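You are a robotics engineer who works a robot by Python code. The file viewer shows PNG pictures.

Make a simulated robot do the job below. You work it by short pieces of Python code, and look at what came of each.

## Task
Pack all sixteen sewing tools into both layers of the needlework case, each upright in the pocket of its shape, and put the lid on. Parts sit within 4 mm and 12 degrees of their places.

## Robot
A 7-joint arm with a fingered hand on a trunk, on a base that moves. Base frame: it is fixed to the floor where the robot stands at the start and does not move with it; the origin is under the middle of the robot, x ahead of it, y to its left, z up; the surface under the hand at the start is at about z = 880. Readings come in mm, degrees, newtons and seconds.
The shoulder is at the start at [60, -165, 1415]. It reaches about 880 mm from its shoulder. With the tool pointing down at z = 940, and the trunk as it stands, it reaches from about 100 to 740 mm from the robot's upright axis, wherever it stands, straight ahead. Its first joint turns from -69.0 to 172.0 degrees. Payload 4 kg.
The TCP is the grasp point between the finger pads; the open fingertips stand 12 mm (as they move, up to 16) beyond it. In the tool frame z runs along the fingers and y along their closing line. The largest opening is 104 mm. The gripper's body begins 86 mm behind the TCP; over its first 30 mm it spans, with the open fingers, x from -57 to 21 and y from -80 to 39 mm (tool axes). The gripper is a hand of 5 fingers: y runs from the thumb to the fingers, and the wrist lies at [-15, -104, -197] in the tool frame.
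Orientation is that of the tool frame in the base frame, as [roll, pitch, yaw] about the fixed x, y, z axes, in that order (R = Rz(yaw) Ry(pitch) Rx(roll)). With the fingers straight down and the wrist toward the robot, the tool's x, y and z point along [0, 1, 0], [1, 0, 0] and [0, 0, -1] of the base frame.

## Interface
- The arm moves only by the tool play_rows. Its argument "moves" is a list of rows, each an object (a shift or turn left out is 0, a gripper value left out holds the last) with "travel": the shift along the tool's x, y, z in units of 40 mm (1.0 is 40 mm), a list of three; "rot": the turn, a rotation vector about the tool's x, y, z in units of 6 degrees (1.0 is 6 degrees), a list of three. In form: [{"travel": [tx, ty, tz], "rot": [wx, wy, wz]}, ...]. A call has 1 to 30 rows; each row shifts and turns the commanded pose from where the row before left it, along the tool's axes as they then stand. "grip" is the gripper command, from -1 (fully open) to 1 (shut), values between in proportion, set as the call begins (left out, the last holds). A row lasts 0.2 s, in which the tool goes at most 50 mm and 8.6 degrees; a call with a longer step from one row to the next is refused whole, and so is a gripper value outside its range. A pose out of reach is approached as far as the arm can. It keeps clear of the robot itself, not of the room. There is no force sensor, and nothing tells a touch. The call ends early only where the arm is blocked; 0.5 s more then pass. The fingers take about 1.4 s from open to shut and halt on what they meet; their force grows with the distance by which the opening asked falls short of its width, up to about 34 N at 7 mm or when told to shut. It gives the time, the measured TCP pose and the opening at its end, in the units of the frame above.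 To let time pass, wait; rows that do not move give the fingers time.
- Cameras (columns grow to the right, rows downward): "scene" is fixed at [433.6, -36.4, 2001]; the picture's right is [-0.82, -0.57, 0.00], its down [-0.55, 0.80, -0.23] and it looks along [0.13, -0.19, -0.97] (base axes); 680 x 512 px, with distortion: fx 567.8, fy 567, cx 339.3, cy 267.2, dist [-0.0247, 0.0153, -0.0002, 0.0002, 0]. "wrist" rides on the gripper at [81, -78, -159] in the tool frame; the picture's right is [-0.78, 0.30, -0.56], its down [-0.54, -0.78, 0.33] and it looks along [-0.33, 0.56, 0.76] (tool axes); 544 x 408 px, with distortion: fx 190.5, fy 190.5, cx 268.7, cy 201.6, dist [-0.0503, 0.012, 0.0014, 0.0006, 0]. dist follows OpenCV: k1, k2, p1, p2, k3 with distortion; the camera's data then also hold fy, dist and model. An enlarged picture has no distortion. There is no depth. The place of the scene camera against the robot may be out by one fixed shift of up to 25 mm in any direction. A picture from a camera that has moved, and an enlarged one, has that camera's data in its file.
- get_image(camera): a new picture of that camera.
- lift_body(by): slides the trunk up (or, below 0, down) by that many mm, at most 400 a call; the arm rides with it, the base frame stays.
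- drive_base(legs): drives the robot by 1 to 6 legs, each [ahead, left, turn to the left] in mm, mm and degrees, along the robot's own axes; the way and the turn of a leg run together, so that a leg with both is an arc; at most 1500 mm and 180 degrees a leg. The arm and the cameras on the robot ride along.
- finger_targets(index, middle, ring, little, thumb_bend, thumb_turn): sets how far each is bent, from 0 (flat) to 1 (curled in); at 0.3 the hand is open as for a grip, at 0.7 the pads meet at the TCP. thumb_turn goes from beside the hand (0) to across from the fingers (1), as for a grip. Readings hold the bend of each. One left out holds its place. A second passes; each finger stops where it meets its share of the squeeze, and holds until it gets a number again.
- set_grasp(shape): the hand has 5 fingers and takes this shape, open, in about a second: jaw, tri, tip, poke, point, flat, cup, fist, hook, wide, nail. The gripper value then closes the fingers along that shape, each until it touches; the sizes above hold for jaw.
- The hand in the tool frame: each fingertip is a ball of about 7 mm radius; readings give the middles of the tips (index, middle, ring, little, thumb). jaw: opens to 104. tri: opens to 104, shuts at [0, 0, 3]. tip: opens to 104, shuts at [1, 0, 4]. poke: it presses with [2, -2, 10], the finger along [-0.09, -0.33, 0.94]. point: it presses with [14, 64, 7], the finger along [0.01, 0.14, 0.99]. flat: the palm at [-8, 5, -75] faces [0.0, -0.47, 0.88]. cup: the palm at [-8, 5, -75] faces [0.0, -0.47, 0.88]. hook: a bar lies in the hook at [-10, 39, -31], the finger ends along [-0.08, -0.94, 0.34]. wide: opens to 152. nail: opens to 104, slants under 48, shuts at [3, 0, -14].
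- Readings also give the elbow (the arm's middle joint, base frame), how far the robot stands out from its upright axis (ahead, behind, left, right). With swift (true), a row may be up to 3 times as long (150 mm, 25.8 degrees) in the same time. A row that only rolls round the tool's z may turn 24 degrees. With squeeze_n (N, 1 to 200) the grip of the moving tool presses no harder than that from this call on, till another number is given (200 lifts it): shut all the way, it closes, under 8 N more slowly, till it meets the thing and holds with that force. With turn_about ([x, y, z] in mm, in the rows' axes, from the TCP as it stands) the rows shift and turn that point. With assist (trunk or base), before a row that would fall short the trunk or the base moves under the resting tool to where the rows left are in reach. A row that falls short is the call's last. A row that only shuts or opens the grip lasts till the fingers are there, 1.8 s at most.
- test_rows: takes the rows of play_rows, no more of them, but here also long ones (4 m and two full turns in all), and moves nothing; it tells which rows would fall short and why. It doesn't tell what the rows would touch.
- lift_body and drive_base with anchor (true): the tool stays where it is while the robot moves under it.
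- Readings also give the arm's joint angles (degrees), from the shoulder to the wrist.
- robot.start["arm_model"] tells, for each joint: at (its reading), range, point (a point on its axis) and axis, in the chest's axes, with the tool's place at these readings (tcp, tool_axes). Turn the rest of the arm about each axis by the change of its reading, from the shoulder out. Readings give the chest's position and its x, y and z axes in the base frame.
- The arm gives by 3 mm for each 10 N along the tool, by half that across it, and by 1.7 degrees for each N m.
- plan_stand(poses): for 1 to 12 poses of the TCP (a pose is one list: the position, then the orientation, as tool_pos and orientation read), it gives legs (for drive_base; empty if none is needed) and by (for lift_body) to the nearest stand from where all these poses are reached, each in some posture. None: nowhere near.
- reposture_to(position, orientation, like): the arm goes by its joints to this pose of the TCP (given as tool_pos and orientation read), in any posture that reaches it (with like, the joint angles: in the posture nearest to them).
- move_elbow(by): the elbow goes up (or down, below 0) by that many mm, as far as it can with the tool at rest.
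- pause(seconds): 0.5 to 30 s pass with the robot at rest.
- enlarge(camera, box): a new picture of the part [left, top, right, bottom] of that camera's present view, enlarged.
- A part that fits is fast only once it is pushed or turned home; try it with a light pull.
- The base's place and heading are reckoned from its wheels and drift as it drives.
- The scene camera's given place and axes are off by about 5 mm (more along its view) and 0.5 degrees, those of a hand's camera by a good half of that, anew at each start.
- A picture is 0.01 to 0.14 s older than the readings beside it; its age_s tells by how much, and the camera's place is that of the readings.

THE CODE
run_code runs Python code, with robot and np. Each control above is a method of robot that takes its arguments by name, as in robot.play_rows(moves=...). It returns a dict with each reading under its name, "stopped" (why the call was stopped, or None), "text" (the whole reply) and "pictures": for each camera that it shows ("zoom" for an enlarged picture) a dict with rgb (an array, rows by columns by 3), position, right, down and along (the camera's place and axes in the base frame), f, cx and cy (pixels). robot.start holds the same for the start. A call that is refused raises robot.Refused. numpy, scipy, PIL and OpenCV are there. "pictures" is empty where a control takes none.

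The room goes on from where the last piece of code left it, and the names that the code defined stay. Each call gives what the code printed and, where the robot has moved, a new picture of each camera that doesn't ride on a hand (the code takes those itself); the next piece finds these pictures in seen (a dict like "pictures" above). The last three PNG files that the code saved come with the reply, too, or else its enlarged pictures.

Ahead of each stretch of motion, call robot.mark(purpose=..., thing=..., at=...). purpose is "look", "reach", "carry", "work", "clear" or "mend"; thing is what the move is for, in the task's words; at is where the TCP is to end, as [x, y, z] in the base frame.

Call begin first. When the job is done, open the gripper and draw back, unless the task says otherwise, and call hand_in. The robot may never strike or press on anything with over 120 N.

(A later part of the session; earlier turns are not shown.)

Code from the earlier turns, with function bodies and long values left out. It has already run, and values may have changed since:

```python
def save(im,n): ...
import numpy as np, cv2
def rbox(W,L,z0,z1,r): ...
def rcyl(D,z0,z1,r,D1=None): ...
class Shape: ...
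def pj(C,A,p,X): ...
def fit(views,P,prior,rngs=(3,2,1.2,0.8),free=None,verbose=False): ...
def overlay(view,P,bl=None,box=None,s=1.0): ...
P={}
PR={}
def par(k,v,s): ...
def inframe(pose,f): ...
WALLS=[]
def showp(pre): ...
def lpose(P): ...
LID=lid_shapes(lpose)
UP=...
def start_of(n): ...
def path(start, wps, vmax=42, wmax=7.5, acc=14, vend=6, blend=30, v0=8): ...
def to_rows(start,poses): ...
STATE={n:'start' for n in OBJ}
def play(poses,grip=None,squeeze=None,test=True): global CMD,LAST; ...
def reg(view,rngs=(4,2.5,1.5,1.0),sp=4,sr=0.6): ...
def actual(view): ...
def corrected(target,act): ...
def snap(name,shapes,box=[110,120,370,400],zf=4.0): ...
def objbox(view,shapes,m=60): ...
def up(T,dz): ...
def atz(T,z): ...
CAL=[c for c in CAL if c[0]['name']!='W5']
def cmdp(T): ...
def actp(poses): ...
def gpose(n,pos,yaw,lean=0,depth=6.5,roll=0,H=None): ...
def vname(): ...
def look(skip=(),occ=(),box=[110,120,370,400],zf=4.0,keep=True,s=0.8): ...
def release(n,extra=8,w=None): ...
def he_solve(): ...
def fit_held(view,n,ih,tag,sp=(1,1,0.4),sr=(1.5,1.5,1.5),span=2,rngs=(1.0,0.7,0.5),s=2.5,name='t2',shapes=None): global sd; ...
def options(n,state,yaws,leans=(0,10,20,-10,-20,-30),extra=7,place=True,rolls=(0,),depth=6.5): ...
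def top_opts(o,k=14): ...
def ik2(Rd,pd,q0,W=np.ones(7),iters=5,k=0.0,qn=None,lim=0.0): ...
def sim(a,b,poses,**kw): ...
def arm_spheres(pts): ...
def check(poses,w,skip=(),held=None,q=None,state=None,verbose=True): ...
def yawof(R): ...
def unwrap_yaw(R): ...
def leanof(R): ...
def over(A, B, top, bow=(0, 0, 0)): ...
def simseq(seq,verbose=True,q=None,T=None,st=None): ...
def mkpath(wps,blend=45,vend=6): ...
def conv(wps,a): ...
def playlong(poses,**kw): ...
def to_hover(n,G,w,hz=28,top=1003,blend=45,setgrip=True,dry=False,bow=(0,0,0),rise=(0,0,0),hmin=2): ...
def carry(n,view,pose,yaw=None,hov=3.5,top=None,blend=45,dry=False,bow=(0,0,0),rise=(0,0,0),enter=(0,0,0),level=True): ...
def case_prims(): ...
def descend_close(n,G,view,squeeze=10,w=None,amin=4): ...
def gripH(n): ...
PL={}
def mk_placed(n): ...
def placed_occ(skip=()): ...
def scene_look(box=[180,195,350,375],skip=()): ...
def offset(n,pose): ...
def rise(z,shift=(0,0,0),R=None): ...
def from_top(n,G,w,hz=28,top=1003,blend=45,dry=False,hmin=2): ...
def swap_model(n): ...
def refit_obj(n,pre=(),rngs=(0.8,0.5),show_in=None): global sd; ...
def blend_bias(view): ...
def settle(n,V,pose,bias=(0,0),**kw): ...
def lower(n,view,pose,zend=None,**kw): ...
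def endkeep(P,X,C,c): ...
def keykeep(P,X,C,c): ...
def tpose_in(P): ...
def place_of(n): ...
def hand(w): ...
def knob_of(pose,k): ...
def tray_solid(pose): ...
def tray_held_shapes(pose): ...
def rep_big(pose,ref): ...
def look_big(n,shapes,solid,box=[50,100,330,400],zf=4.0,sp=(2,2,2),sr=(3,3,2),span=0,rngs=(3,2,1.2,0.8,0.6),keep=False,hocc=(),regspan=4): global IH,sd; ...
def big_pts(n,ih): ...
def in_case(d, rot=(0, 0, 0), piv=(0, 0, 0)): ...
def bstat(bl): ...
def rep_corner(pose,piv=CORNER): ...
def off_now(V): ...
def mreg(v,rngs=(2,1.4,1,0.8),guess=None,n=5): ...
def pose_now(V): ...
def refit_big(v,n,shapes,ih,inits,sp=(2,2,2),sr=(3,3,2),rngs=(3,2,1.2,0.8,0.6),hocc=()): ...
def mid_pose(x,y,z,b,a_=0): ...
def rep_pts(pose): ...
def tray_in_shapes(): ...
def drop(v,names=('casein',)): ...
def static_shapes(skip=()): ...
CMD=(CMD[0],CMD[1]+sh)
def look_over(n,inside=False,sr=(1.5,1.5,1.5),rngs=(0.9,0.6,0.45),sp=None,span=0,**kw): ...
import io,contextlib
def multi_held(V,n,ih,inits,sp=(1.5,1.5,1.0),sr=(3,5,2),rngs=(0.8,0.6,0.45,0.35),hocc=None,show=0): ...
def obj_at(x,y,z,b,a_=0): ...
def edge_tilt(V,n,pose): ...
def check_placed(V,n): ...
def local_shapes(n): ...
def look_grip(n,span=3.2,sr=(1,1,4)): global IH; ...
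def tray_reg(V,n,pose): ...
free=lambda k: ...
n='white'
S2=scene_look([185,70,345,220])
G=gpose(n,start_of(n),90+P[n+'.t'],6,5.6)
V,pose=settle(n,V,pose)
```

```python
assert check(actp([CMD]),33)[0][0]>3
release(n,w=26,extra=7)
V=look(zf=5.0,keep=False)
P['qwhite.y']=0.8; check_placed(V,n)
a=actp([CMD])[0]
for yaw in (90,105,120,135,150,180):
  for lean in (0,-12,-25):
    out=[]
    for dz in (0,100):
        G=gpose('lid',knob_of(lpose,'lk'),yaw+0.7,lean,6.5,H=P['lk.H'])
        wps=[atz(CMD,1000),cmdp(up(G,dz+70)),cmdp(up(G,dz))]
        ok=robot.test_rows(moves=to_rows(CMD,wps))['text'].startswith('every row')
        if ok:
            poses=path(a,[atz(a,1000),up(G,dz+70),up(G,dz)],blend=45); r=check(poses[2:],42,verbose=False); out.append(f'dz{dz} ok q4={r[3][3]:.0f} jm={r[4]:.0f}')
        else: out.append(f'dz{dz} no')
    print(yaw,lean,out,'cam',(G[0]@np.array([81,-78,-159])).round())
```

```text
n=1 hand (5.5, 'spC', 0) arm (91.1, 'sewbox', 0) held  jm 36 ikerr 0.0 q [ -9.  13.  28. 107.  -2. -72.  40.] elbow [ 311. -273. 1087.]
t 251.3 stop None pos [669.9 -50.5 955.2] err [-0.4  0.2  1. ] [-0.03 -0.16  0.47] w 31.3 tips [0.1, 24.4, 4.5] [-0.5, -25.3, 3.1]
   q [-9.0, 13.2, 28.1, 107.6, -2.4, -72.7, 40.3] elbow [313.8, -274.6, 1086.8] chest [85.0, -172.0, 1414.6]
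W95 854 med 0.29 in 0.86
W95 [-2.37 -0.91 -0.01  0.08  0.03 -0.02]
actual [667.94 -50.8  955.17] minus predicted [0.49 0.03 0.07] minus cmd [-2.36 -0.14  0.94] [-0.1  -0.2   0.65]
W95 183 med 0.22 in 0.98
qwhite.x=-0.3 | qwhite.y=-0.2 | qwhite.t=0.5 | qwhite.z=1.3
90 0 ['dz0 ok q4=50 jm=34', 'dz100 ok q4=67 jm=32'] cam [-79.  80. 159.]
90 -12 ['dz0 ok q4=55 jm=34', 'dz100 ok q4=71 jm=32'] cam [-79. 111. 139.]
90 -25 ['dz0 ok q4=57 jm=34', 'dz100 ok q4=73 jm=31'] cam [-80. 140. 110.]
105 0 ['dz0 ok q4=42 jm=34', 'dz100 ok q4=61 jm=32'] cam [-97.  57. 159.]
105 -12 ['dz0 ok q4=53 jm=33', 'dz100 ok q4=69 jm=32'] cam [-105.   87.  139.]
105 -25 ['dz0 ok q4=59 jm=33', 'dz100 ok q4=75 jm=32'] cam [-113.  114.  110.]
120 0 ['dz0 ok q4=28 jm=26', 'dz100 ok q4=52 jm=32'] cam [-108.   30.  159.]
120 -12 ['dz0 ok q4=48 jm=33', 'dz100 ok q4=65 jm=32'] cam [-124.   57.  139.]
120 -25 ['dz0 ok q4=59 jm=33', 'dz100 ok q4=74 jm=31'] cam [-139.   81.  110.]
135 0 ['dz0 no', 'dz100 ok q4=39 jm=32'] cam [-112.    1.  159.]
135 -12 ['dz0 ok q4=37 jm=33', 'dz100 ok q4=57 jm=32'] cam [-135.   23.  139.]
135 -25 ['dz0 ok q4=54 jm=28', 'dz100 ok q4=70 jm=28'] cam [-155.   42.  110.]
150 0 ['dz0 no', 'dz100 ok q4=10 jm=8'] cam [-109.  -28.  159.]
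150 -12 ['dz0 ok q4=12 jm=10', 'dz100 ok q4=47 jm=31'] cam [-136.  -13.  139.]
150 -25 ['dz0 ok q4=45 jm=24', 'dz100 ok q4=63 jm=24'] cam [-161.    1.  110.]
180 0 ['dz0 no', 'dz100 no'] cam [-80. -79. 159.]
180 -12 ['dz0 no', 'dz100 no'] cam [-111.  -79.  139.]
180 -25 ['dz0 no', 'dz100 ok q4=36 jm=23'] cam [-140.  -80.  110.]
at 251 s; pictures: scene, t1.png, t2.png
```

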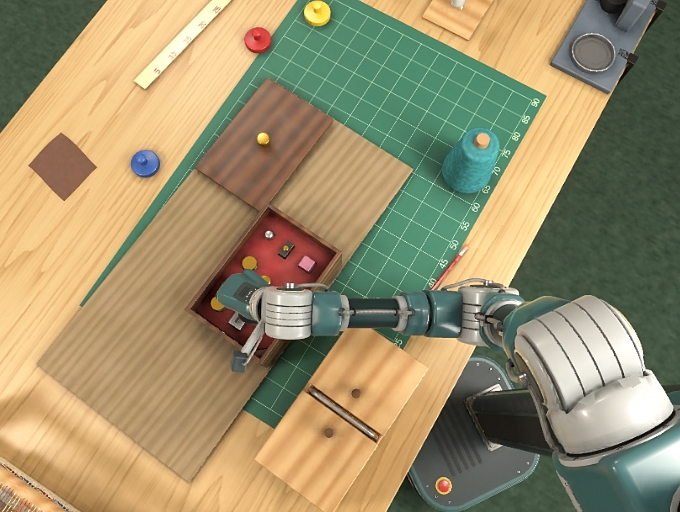

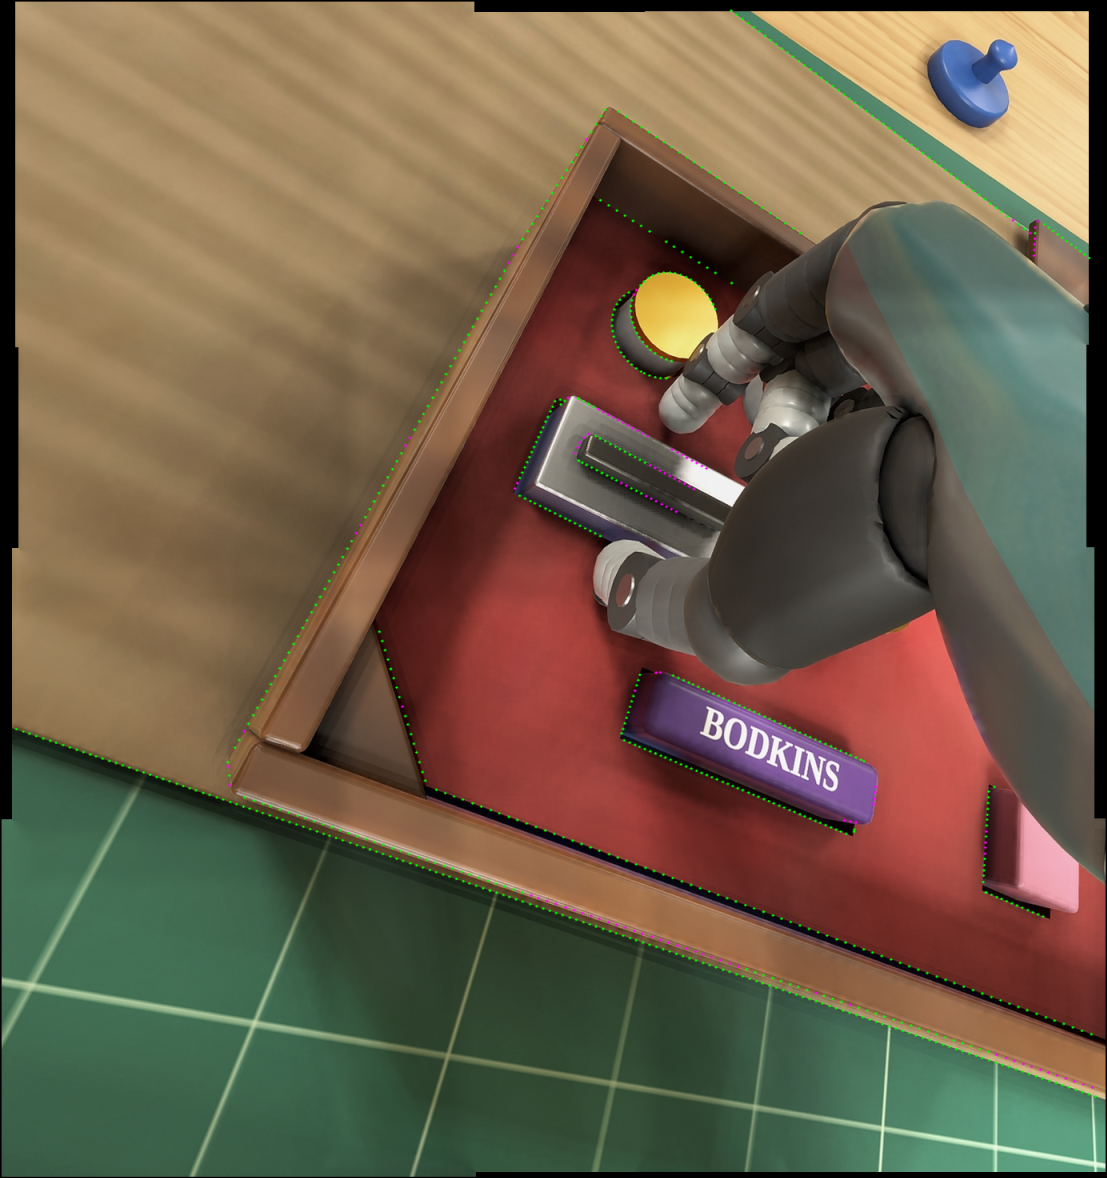

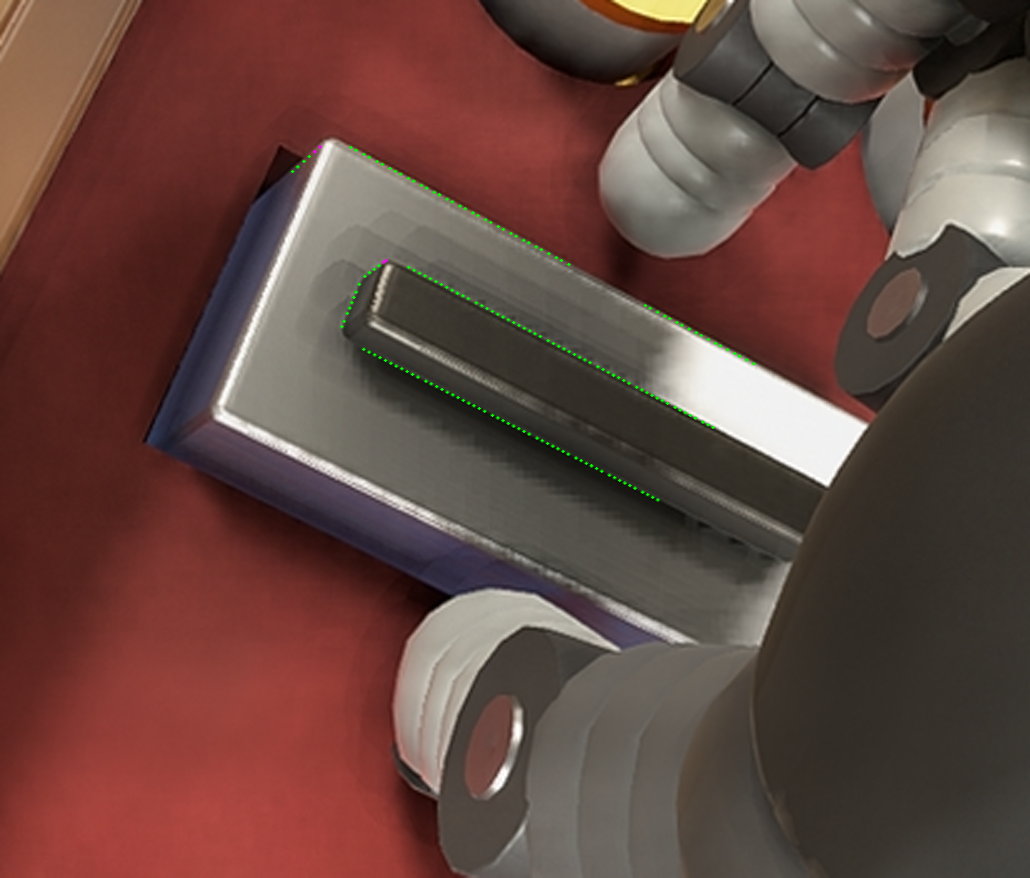

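```python
byname={v['name']:v for v,c in CAL}
def cropat(v,X,half=130,s=3,g=0.55):
    C,A=v['cam'](P); q=pj(C,A,v['p'],np.array([X],float))[0]; x,y=int(q[0]),int(q[1]); im=v['p']['rgb']
    x0,y0=max(0,x-half),max(0,y-half); c=im[y0:y0+2*half,x0:x0+2*half]; c=np.pad(c,((0,2*half-c.shape[0]),(0,2*half-c.shape[1]),(0,0)))
    return cv2.resize((255*(c/255.)**g).astype(np.uint8),None,fx=s,fy=s,interpolation=cv2.INTER_CUBIC)
Rl,tl=lpose(P); c1=Rl@[-88,128,8]+tl; c2=Rl@[-88,-128,8]+tl
save(np.hstack([cropat(byname['W66'],c1,90,3),cropat(byname['W73'],c1,90,3)]),'t1')
save(np.hstack([cropat(byname['W67'],c2,90,3),cropat(byname['W74'],c1+[0,-50,0],90,3)]),'t2')
```

```text
at 251 s; pictures: t1.png, t2.png
```

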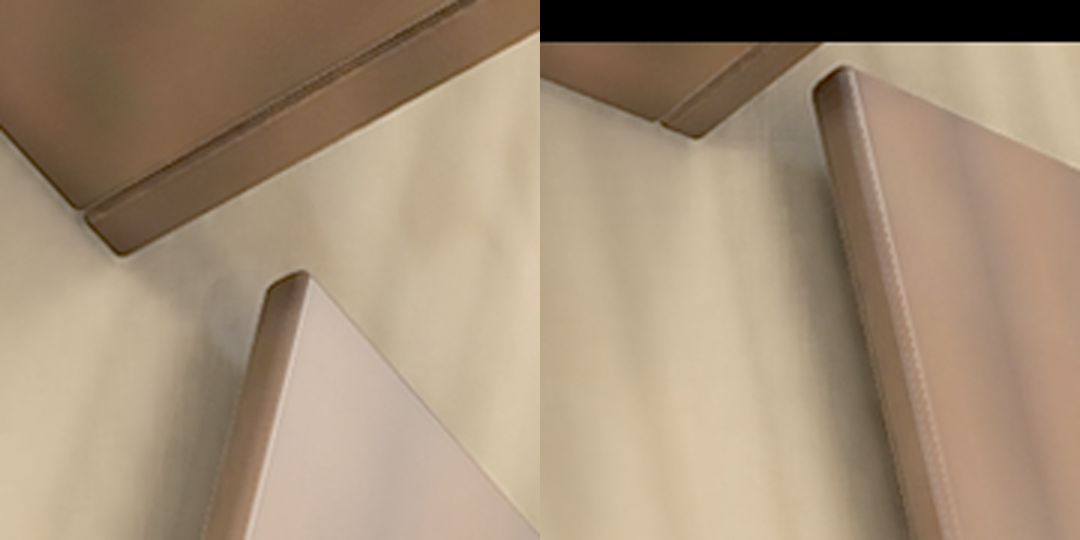

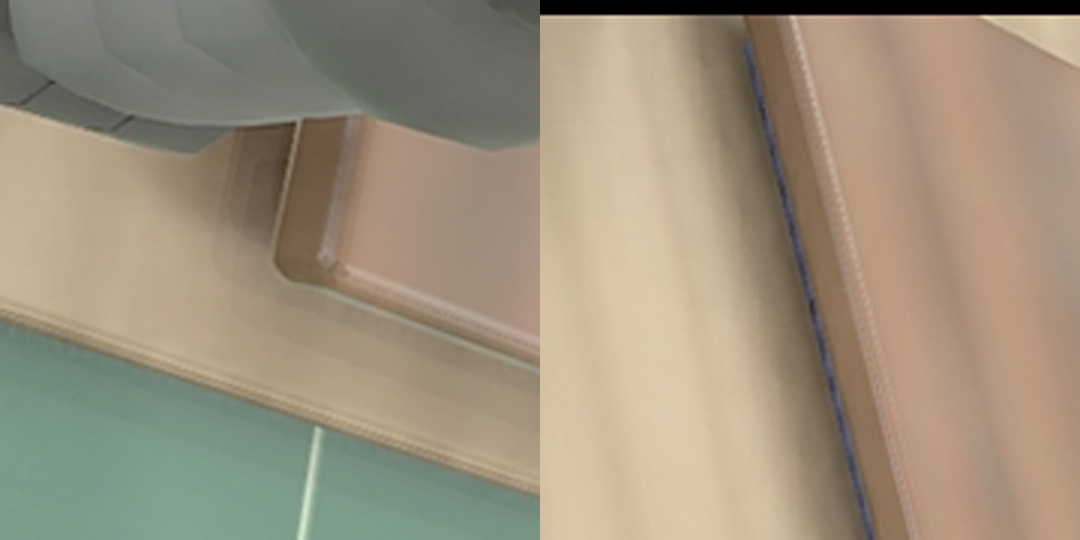

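```python
par('lid.r',1.5,0.5); par('lid.h',8.0,1.0); par('lid.H',14,1.0); par('lid.W',176,1.0); par('lid.L',256,1.0); par('plug.i',9.5,2.0); par('lk.r',2.0,0.7)
def lid_shapes(pose):
    return [Shape('lid',inframe(pose,lambda P:(rbox(P['lid.W'],P['lid.L'],P['lid.H']-P['lid.h'],P['lid.H'],P['lid.r']),P['lid.r']))),
            Shape('lk',inframe(pose,lambda P:(rcyl(P['lk.W'],P['lk.H']-P['lk.h'],P['lk.H'],P['lk.r'])+[P['lk.u'],P['lk.v'],0],P['lk.r'])))]
oldL=LID; LID=lid_shapes(lpose)
vs=[byname[k] for k in ('W64','W66','W67','W73','W74','W75','W79','W83','W85','W86')]+[S2]
for v in vs: v['shapes']=[s for s in v['shapes'] if s not in oldL]+LID
vl=[dict(v,shapes=LID,step=4,occ=[s for s in v['shapes'] if s.solid and s not in LID and s.name!='board']) for v in vs]
bl,sd=fit(vl,P,PR,rngs=(1.5,1.0,0.7,0.5),free=lambda k:k.startswith(('lid.','lk.')),verbose=True); showp('lid'); showp('lk')
save(overlay(vl[1],P,bl),'t1'); save(overlay(vl[4],P,bl,objbox(vl[4],LID,20),1.5),'t2'); save(overlay(vl[-1],P,bl),'t3')
```

```text
W64 170 med 0.13 in 0.97
W66 134 med 0.23 in 0.92
W67 97 med 0.32 in 0.91
W73 109 med 0.13 in 0.94
W74 139 med 0.33 in 0.91
W75 86 med 0.15 in 0.95
W79 134 med 0.38 in 0.87
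W83 219 med 0.28 in 0.93
W85 127 med 0.39 in 0.95
W86 129 med 0.37 in 0.91
S90 302 med 0.26 in 0.91
lid.x=865.8±0.1 | lid.y=-361.8±0.0 | lid.t=0.7±0.0 | lid.W=175.1±0.2 | lid.L=255.7±0.1 | lid.H=13.3±0.1 | lid.h=7.5±0.2 | lid.r=1.7±0.3
lk.W=27.8±0.1 | lk.H=34.6±0.2 | lk.h=11.7±0.4 | lk.u=0.1±0.1 | lk.v=0.4±0.1 | lk.r=2.4±0.4
at 251 s; pictures: t1.png, t2.png, t3.png
```

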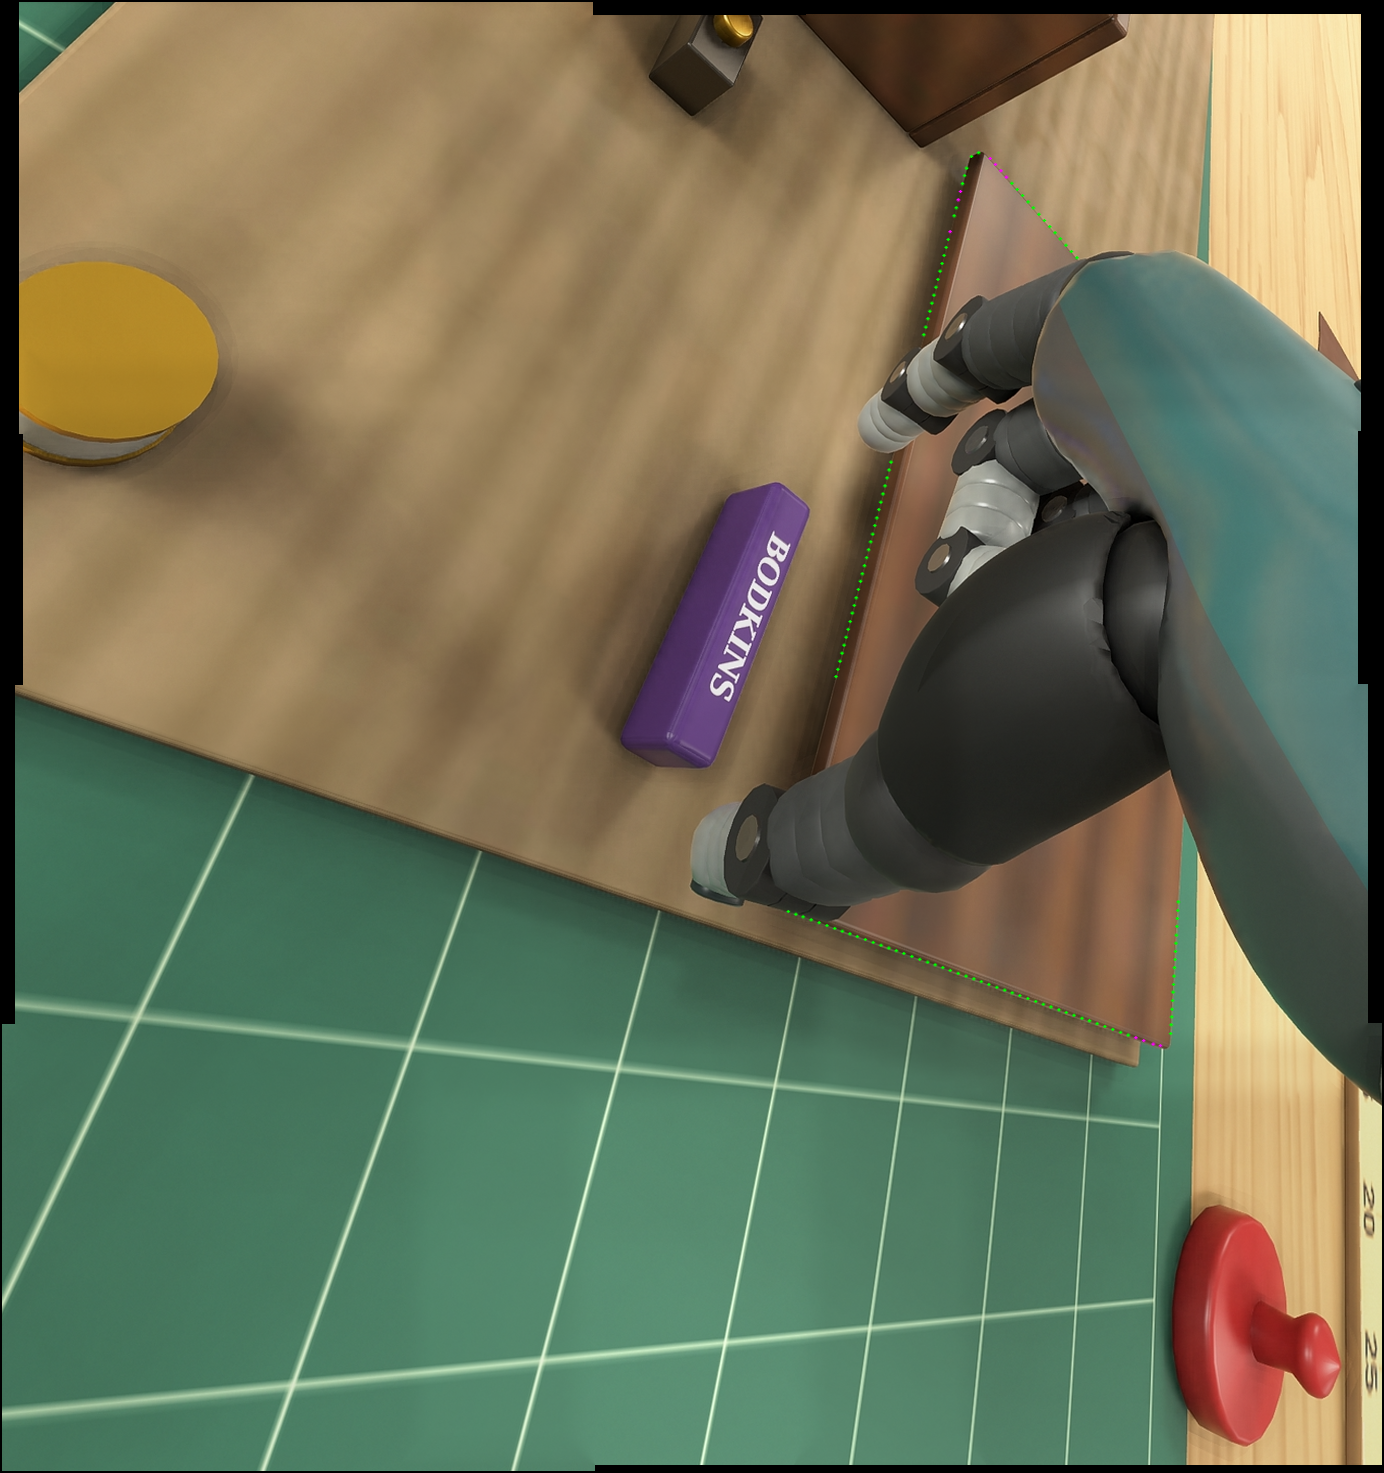

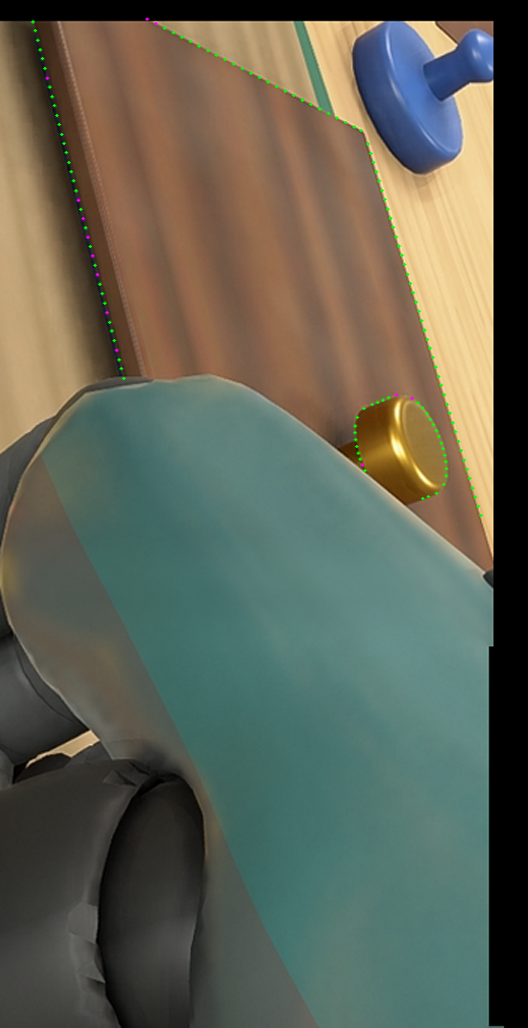

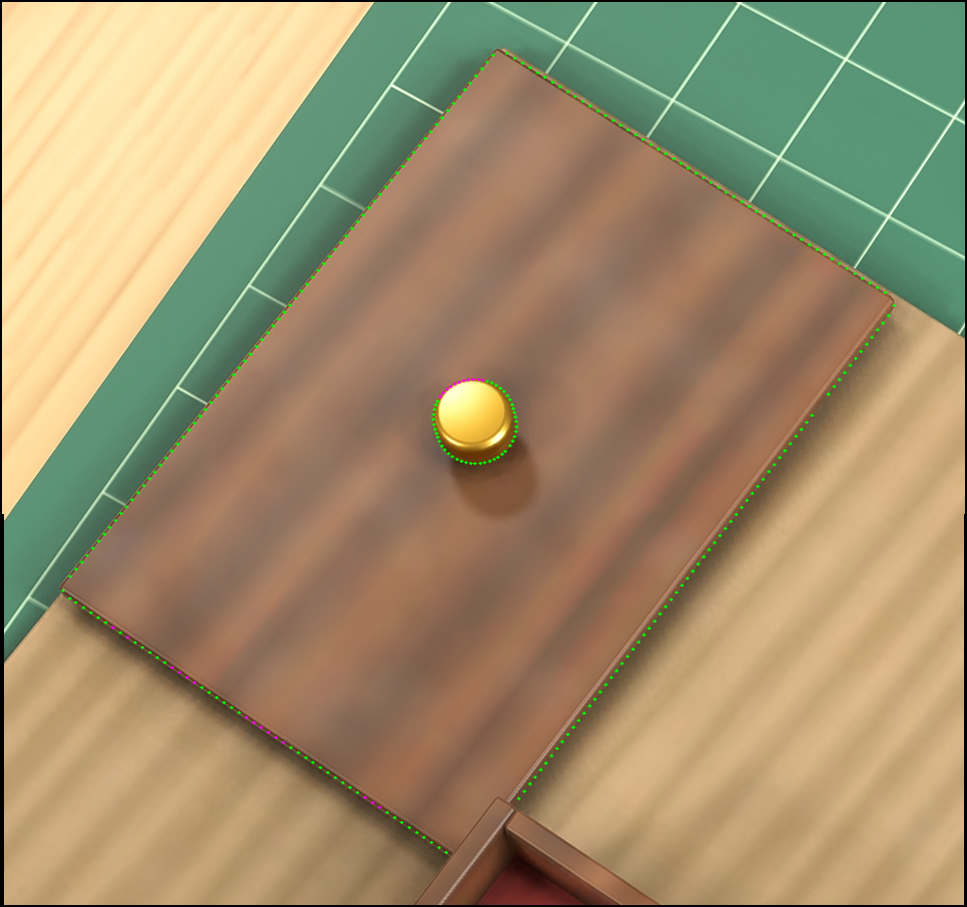

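```python
from scipy.ndimage import map_coordinates
Rl,tl=lpose(P)
for nm in ('W74','W73','W78','W77'):
    v=byname[nm]; C,A=v['cam'](P); img=v['p']['rgb'].astype(float)
    us=np.arange(-86,-72,0.25); out=[]
    for y0 in (110,90,70,50):
        prof=[]
        for u in us:
            X=np.c_[np.full(9,u),np.linspace(y0-6,y0+6,9),np.zeros(9)]@Rl.T+tl; q=pj(C,A,v['p'],X)
            prof.append([map_coordinates(img[...,c],[q[:,1],q[:,0]],order=1).mean() for c in range(3)])
        prof=np.array(prof); bl_=prof[:,2]-prof[:,0]; k=bl_.argmax(); h=(bl_[k]+np.median(bl_[:12]))/2; i=np.where(bl_>h)[0]
        out.append((y0,round(bl_[k]),us[i.min()],us[i.max()]) if len(i) else None)
    print(nm,'cam',((C-tl)@Rl).round(),out)
v=byname['W74']; C,A=v['cam'](P); img=v['p']['rgb'].astype(float); ys=np.arange(110,128,0.5)
X=np.c_[np.full(len(ys),-78.0),ys,np.zeros(len(ys))]@Rl.T+tl; q=pj(C,A,v['p'],X)
print(np.c_[ys,map_coordinates(img[...,2]-img[...,0],[q[:,1],q[:,0]],order=1)].round(1).T)
```

```text
W74 cam [-381.  -95.  174.] [(110, 6, np.float64(-78.0), np.float64(-75.5)), (90, 6, np.float64(-78.0), np.float64(-75.5)), (70, 8, np.float64(-78.0), np.float64(-75.75)), (50, 9, np.float64(-78.0), np.float64(-75.75))]
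W73 cam [-379.  -96.  201.] [(110, -20, np.float64(-81.5), np.float64(-77.75)), (90, -22, np.float64(-81.5), np.float64(-77.75)), (70, -24, np.float64(-81.5), np.float64(-77.75)), (50, -23, np.float64(-81.75), np.float64(-77.75))]
W78 cam [-374.  104.  174.] [(110, -10, np.float64(-79.5), np.float64(-76.25)), (90, 13, np.float64(-82.75), np.float64(-81.75)), (70, 21, np.float64(-86.0), np.float64(-85.75)), (50, 24, np.float64(-86.0), np.float64(-85.25))]
W77 cam [-375.  103.  201.] [(110, -14, np.float64(-81.75), np.float64(-77.75)), (90, -5, np.float64(-86.0), np.float64(-82.25)), (70, -8, np.float64(-84.0), np.float64(-83.25)), (50, -15, np.float64(-77.5), np.float64(-72.25))]
[[110.  110.5 111.  111.5 112.  112.5 113.  113.5 114.  114.5 115.  115.5
  116.  116.5 117.  117.5 118.  118.5 119.  119.5 120.  120.5 121.  121.5
  122.  122.5 123.  123.5 124.  124.5 125.  125.5 126.  126.5 127.  127.5]
 [-11.   -9.1  -7.6  -7.6  -8.8  -9.4  -8.7 -10.2  -9.8  -9.2  -9.3 -10.
   -9.6  -9.  -10.4 -10.4 -12.9 -17.2 -20.5 -21.  -21.9 -22.9 -22.2 -20.9
  -20.2 -20.8 -11.4   0.    0.    0.    0.    0.    0.    0.    0.    0. ]]
at 251 s; pictures: none, as the robot has not moved
```

```python
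P['qwhite.x'],P['qwhite.y']=0.3,-0.8
rise(1000)
n='lid'; GL=gpose('lid',knob_of(lpose,'lk'),140+P['lid.t'],-22,6.5,H=P['lk.H'])
from_top(n,GL,42,top=1003)
V=look(zf=4.0,box=[40,60,350,408])
S3=scene_look([180,195,350,375]); save(S3['p']['rgb'],'t2')
```

```text
n=3 hand (4.6, 'white', 0) arm (94.4, 'sewbox', 0) held  jm 31 ikerr 0.0 q [ -8.  15.  30. 113.  -0. -80.  39.] elbow [ 325. -272. 1090.]
t 252.4 stop None pos [ 668.9  -51.7 1001.3] err [-1.4 -1.   2.2] [-0.03 -0.16  0.47] w 31.3 tips [0.1, 24.4, 4.5] [-0.5, -25.3, 3.1]
   q [-8.0, 15.5, 28.9, 113.6, -0.4, -80.6, 39.7] elbow [326.8, -276.4, 1090.6] chest [85.0, -172.1, 1414.4]
n=15 hand (16.7, 'wall', 6) arm (110.5, 'sewbox', 0) held  jm 28 ikerr 0.0 q [-29.  50.  44.  55.  79. -38. -67.] elbow [ 443. -409. 1225.]
t 256.0 stop None pos [ 866.3 -360.2  950.1] err [0.5 0.4 0.9] [ 0.16 -0.24  0.02] w 38.3 tips [0.3, 27.9, 5.3] [0.2, -28.8, 3.3]
   q [-28.8, 48.5, 45.6, 56.8, 75.7, -38.9, -64.7] elbow [438.6, -412.3, 1219.2] chest [85.3, -173.9, 1414.9]
W96 363 med 0.2 in 0.82
W96 [-3.48 -0.83 -0.06  0.15 -0.04  0.06]
actual [ 862.13 -361.52  951.65] minus predicted [-2.08 -0.36  1.27] minus cmd [-3.63 -0.92  2.42] [ 0.2  -0.42  0.32]
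at 256 s; pictures: scene, t1.png, t2.png
```

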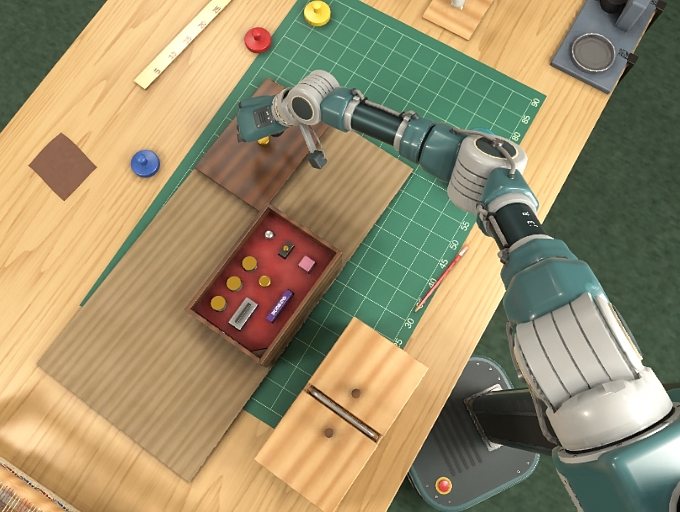

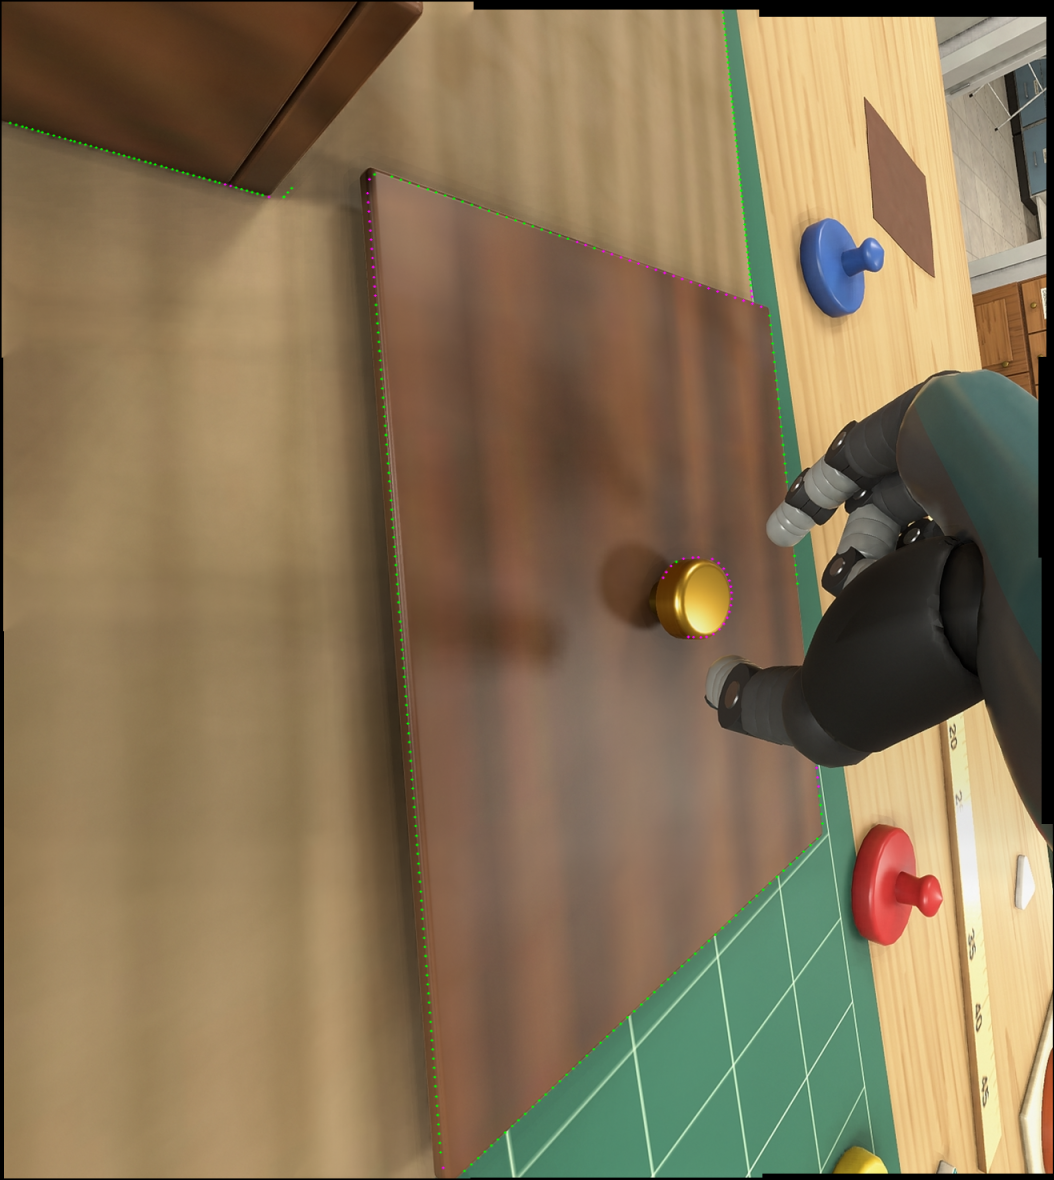

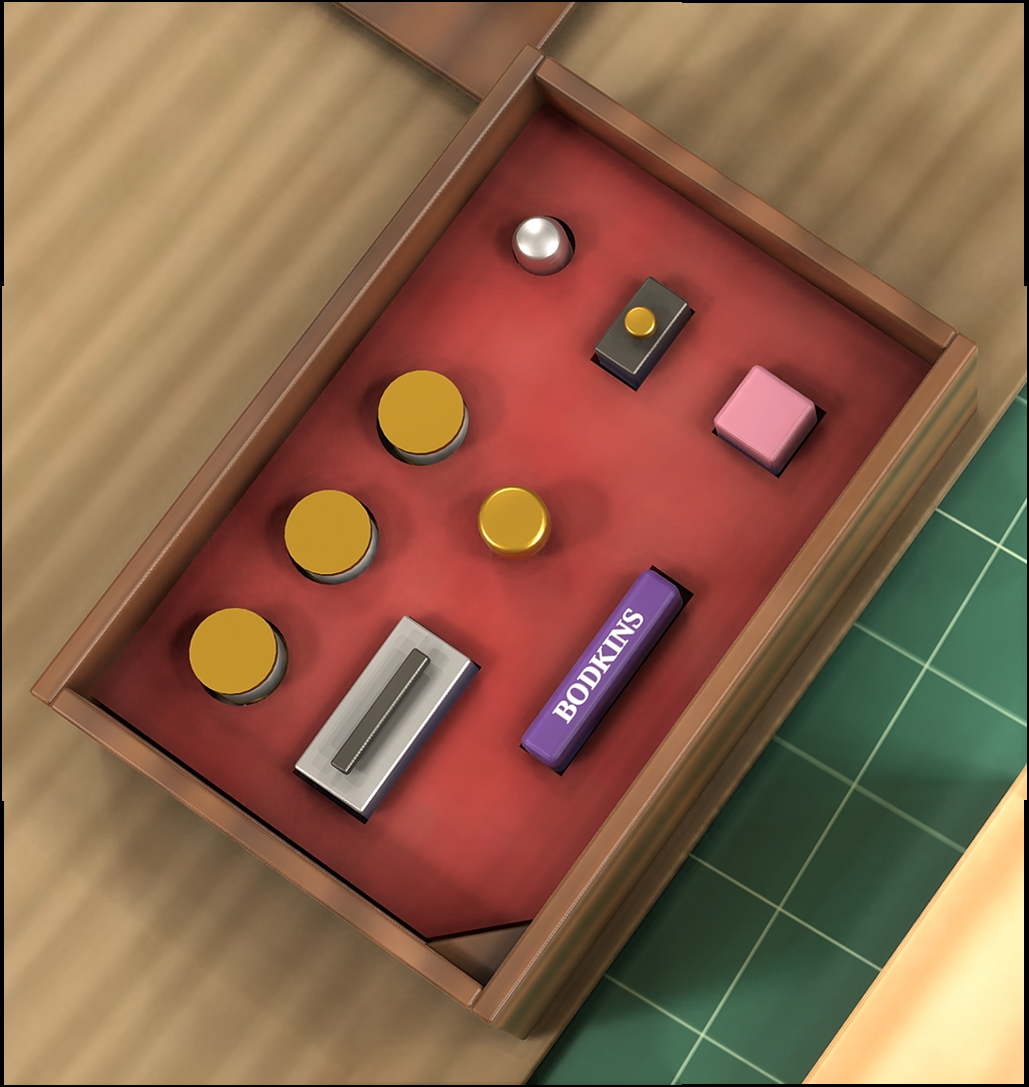

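```python
for k,x in zip('xyzabc',(-1.2,-0.6,-1.0,0,0,0)): P[V['name']+'.'+k]=x
bl=reg(V,(1.5,1.0,0.7)); bstat(bl); print(actual(V)[1]-CMD[1]); save(cv2.resize(overlay(V,P,bl),None,fx=0.8,fy=0.8,interpolation=cv2.INTER_AREA),'t1')
VL=V
byname={v['name']:v for v,c in CAL}
ups=list(UP); vv=[S3]+[byname[k] for k in ('W79','W81','W83','W87','W88','W92','W93')]
for n_ in ups:
    tag='q'+n_; PR[tag+'.z']=(0,3.0)
    vs=[dict(v,shapes=PL[n_],step=3,occ=WALLS) for v in vv if any(s is PL[n_][0] for s in v['shapes'])]
    if n_=='white': vs.append(dict(Vo_,shapes=PL[n_],step=3,occ=WALLS)) if 'Vo_' in globals() else None
    with contextlib.redirect_stdout(io.StringIO()): b_,sd=fit(vs,P,PR,rngs=(0.7,0.5),free=lambda k:k.startswith(tag+'.'))
    print(len(vs),end=' '); showp(tag); PR[tag+'.z']=(0,0.01); P[tag+'.z']=0
```

```text
W96 405 med 0.28 in 0.87
W96 [-0.53  0.33 -0.15 -0.08  0.23 -0.14]
case:89:+0.11/0.26 board:52:+0.13/0.15 lid:228:+0.20/0.35 lk:36:-0.10/0.60
[-1.31222154 -0.78335801  1.6876086 ]
7 qspA.x=-0.9±0.1 | qspA.y=-0.8±0.0 | qspA.t=-0.4±2.0 | qspA.z=-0.2±0.1
8 qspB.x=-0.5±0.0 | qspB.y=-0.2±0.0 | qspB.t=0.2±1.7 | qspB.z=-0.1±0.0
8 qspC.x=0.7±0.0 | qspC.y=-0.3±0.0 | qspC.t=-0.6±1.7 | qspC.z=-0.0±0.0
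5 qthimble.x=0.3±0.2 | qthimble.y=1.3±0.1 | qthimble.t=-0.0±2.5 | qthimble.z=-0.6±0.3
1 qwhite.x=0.1±0.5 | qwhite.y=-0.2±0.1 | qwhite.t=0.7±0.2 | qwhite.z=2.1±1.9
3 qbtn.x=0.5±0.5 | qbtn.y=-0.3±0.4 | qbtn.t=-0.4±0.8 | qbtn.z=0.6±2.2
8 qpink.x=1.1±0.0 | qpink.y=0.2±0.0 | qpink.t=-0.3±0.1 | qpink.z=0.2±0.1
8 qbodkins.x=0.9±0.0 | qbodkins.y=0.9±0.0 | qbodkins.t=0.2±0.0 | qbodkins.z=0.6±0.1
at 256 s; pictures: t1.png
```

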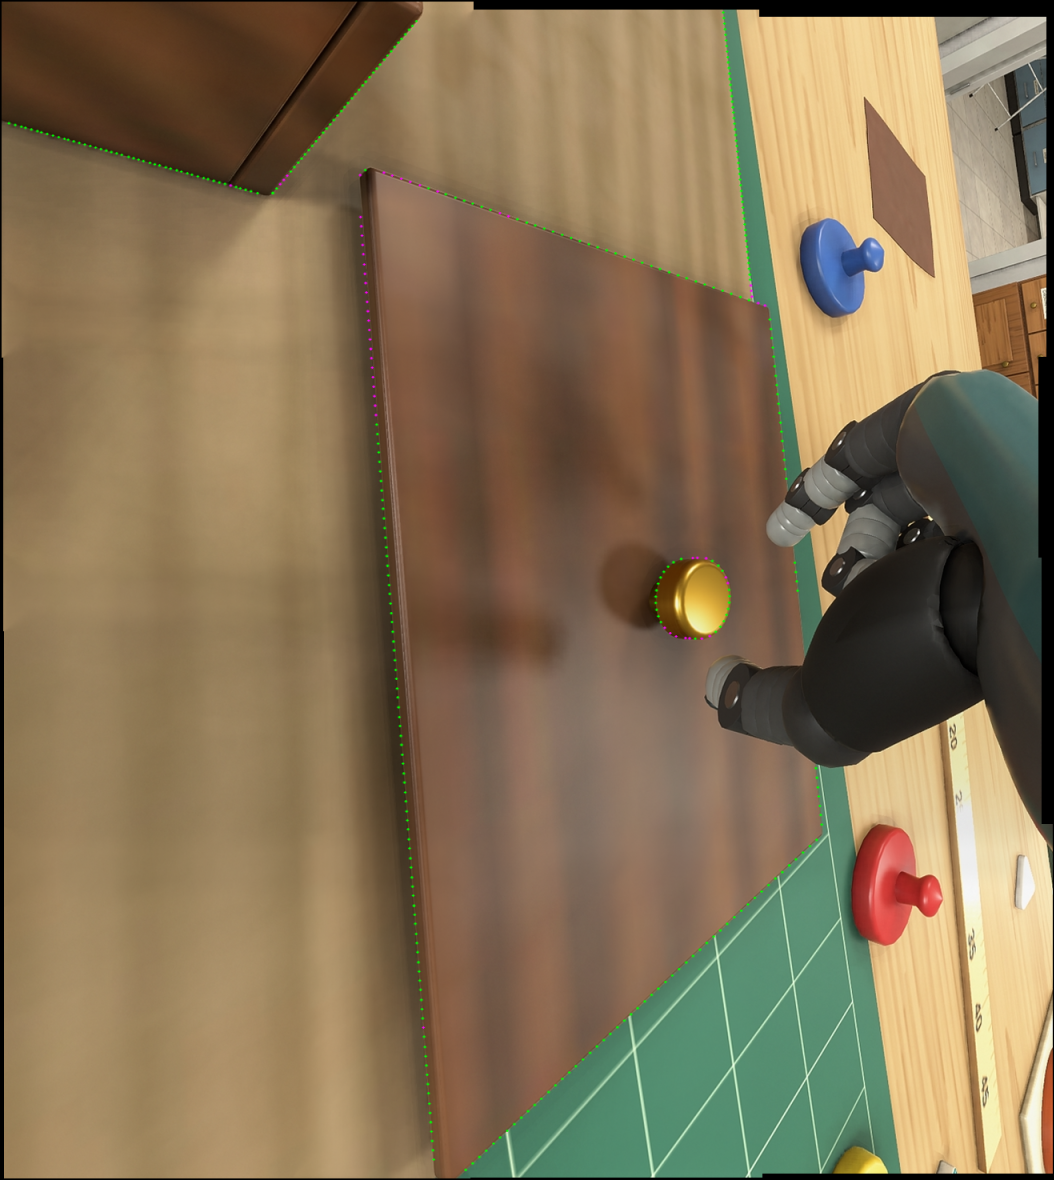

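```python
for k in 'xyz': PR[V['name']+'.'+k]=(0,3)
for k in 'abc': PR[V['name']+'.'+k]=(0,0.25)
V['step']=4
bl,sd=fit(vl+[V],P,PR,rngs=(1.0,0.7,0.5),free=lambda k:k.startswith(('lid.','lk.',V['name']+'.')),verbose=False); showp('lid'); showp('lk'); print(actual(V)[1]-CMD[1])
GL=gpose('lid',knob_of(lpose,'lk'),140+P['lid.t'],-22,6.6,H=P['lk.H'])
tgt=corrected(GL,actual(V)); poses=path(CMD,[tgt],vmax=14,vend=4)
res=check([(T[0],T[1]+actual(V)[1]-CMD[1]) for T in poses],40,skip=['lid']); assert res[0][0]>3 and res[1][0]>8
play(poses)
play([CMD],grip=1,squeeze=20,test=False); STATE['lid']='held'
def lid_solid(pose): return [Shape('lidocc',inframe(pose,lambda P:(rbox(P['lid.W']+1.5,P['lid.L']+1.5,P['lid.H']-P['lid.h']-0.5,P['lid.H']+0.5,0),0)),w=0)]
a=actp([CMD])[0]; IH=(a[0].T@lpose(P)[0],a[0].T@(lpose(P)[1]-a[1]))
V=snap(vname(),static_shapes()+LID,[40,60,350,408],4.0); V['step']=4
for k,x in zip('xyz',a[1]-actual(V)[1]): P[V['name']+'.'+k]=x
bl=mreg(V,rngs=(1.5,1.0,0.7)); bstat(bl); a=actual(V); print(a[1]-CMD[1])
IH=(a[0].T@lpose(P)[0],a[0].T@(lpose(P)[1]-a[1])); print('knob grip pt in tool',IH[0]@np.array([P['lk.u'],P['lk.v'],P['lk.H']-6.5])+IH[1])
save(cv2.resize(overlay(V,P,bl),None,fx=.8,fy=.8,interpolation=cv2.INTER_AREA),'t1')
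```

```text
lid.x=865.9±0.0 | lid.y=-361.8±0.0 | lid.t=0.7±0.0 | lid.W=175.0±0.1 | lid.L=255.6±0.1 | lid.H=13.3±0.1 | lid.h=7.6±0.2 | lid.r=1.7±0.3
lk.W=27.8±0.1 | lk.H=34.4±0.2 | lk.h=11.5±0.3 | lk.u=0.2±0.1 | lk.v=0.3±0.1 | lk.r=2.2±0.4
[-1.25307754 -0.6790813   1.66710563]
n=3 hand (20.4, 'board', 2) arm (157.8, 'cone', 2) held  jm 40 ikerr 0.0 q [-23.  48.  43.  49.  79. -38. -73.] elbow [ 447. -391. 1209.]
t 257.1 stop None pos [ 867.  -360.7  921.4] err [ 1.4 -0.1  1. ] [ 0.06 -0.16  0.53] w 38.3 tips [0.3, 27.9, 5.3] [0.2, -28.8, 3.3]
   q [-23.2, 47.7, 43.1, 49.9, 78.4, -37.7, -72.6] elbow [445.6, -394.8, 1206.5] chest [85.5, -173.7, 1414.9]
t 258.6 stop None pos [ 866.6 -361.6  921.6] err [ 1.  -1.   1.2] [ 0.26 -0.2   0.01] w 25.5 tips [5.9, 17.9, 4.5] [3.0, -18.5, 3.7]
   q [-23.2, 47.7, 43.2, 49.9, 78.3, -37.4, -72.2] elbow [445.6, -394.8, 1206.5] chest [85.1, -173.9, 1415.0]
W97 341 med 0.2 in 0.73
W97 [ 0.05 -1.08 -0.54 -0.08  0.11  0.11]
case:148:-0.04/0.12 board:49:+0.00/0.09 lid:127:-0.28/1.52 lk:17:-0.18/0.97
[ 0.32111389 -1.55067037  1.04722594]
knob grip pt in tool [3.45878984 0.56059756 7.676482  ]
at 259 s; pictures: scene, t1.png
```

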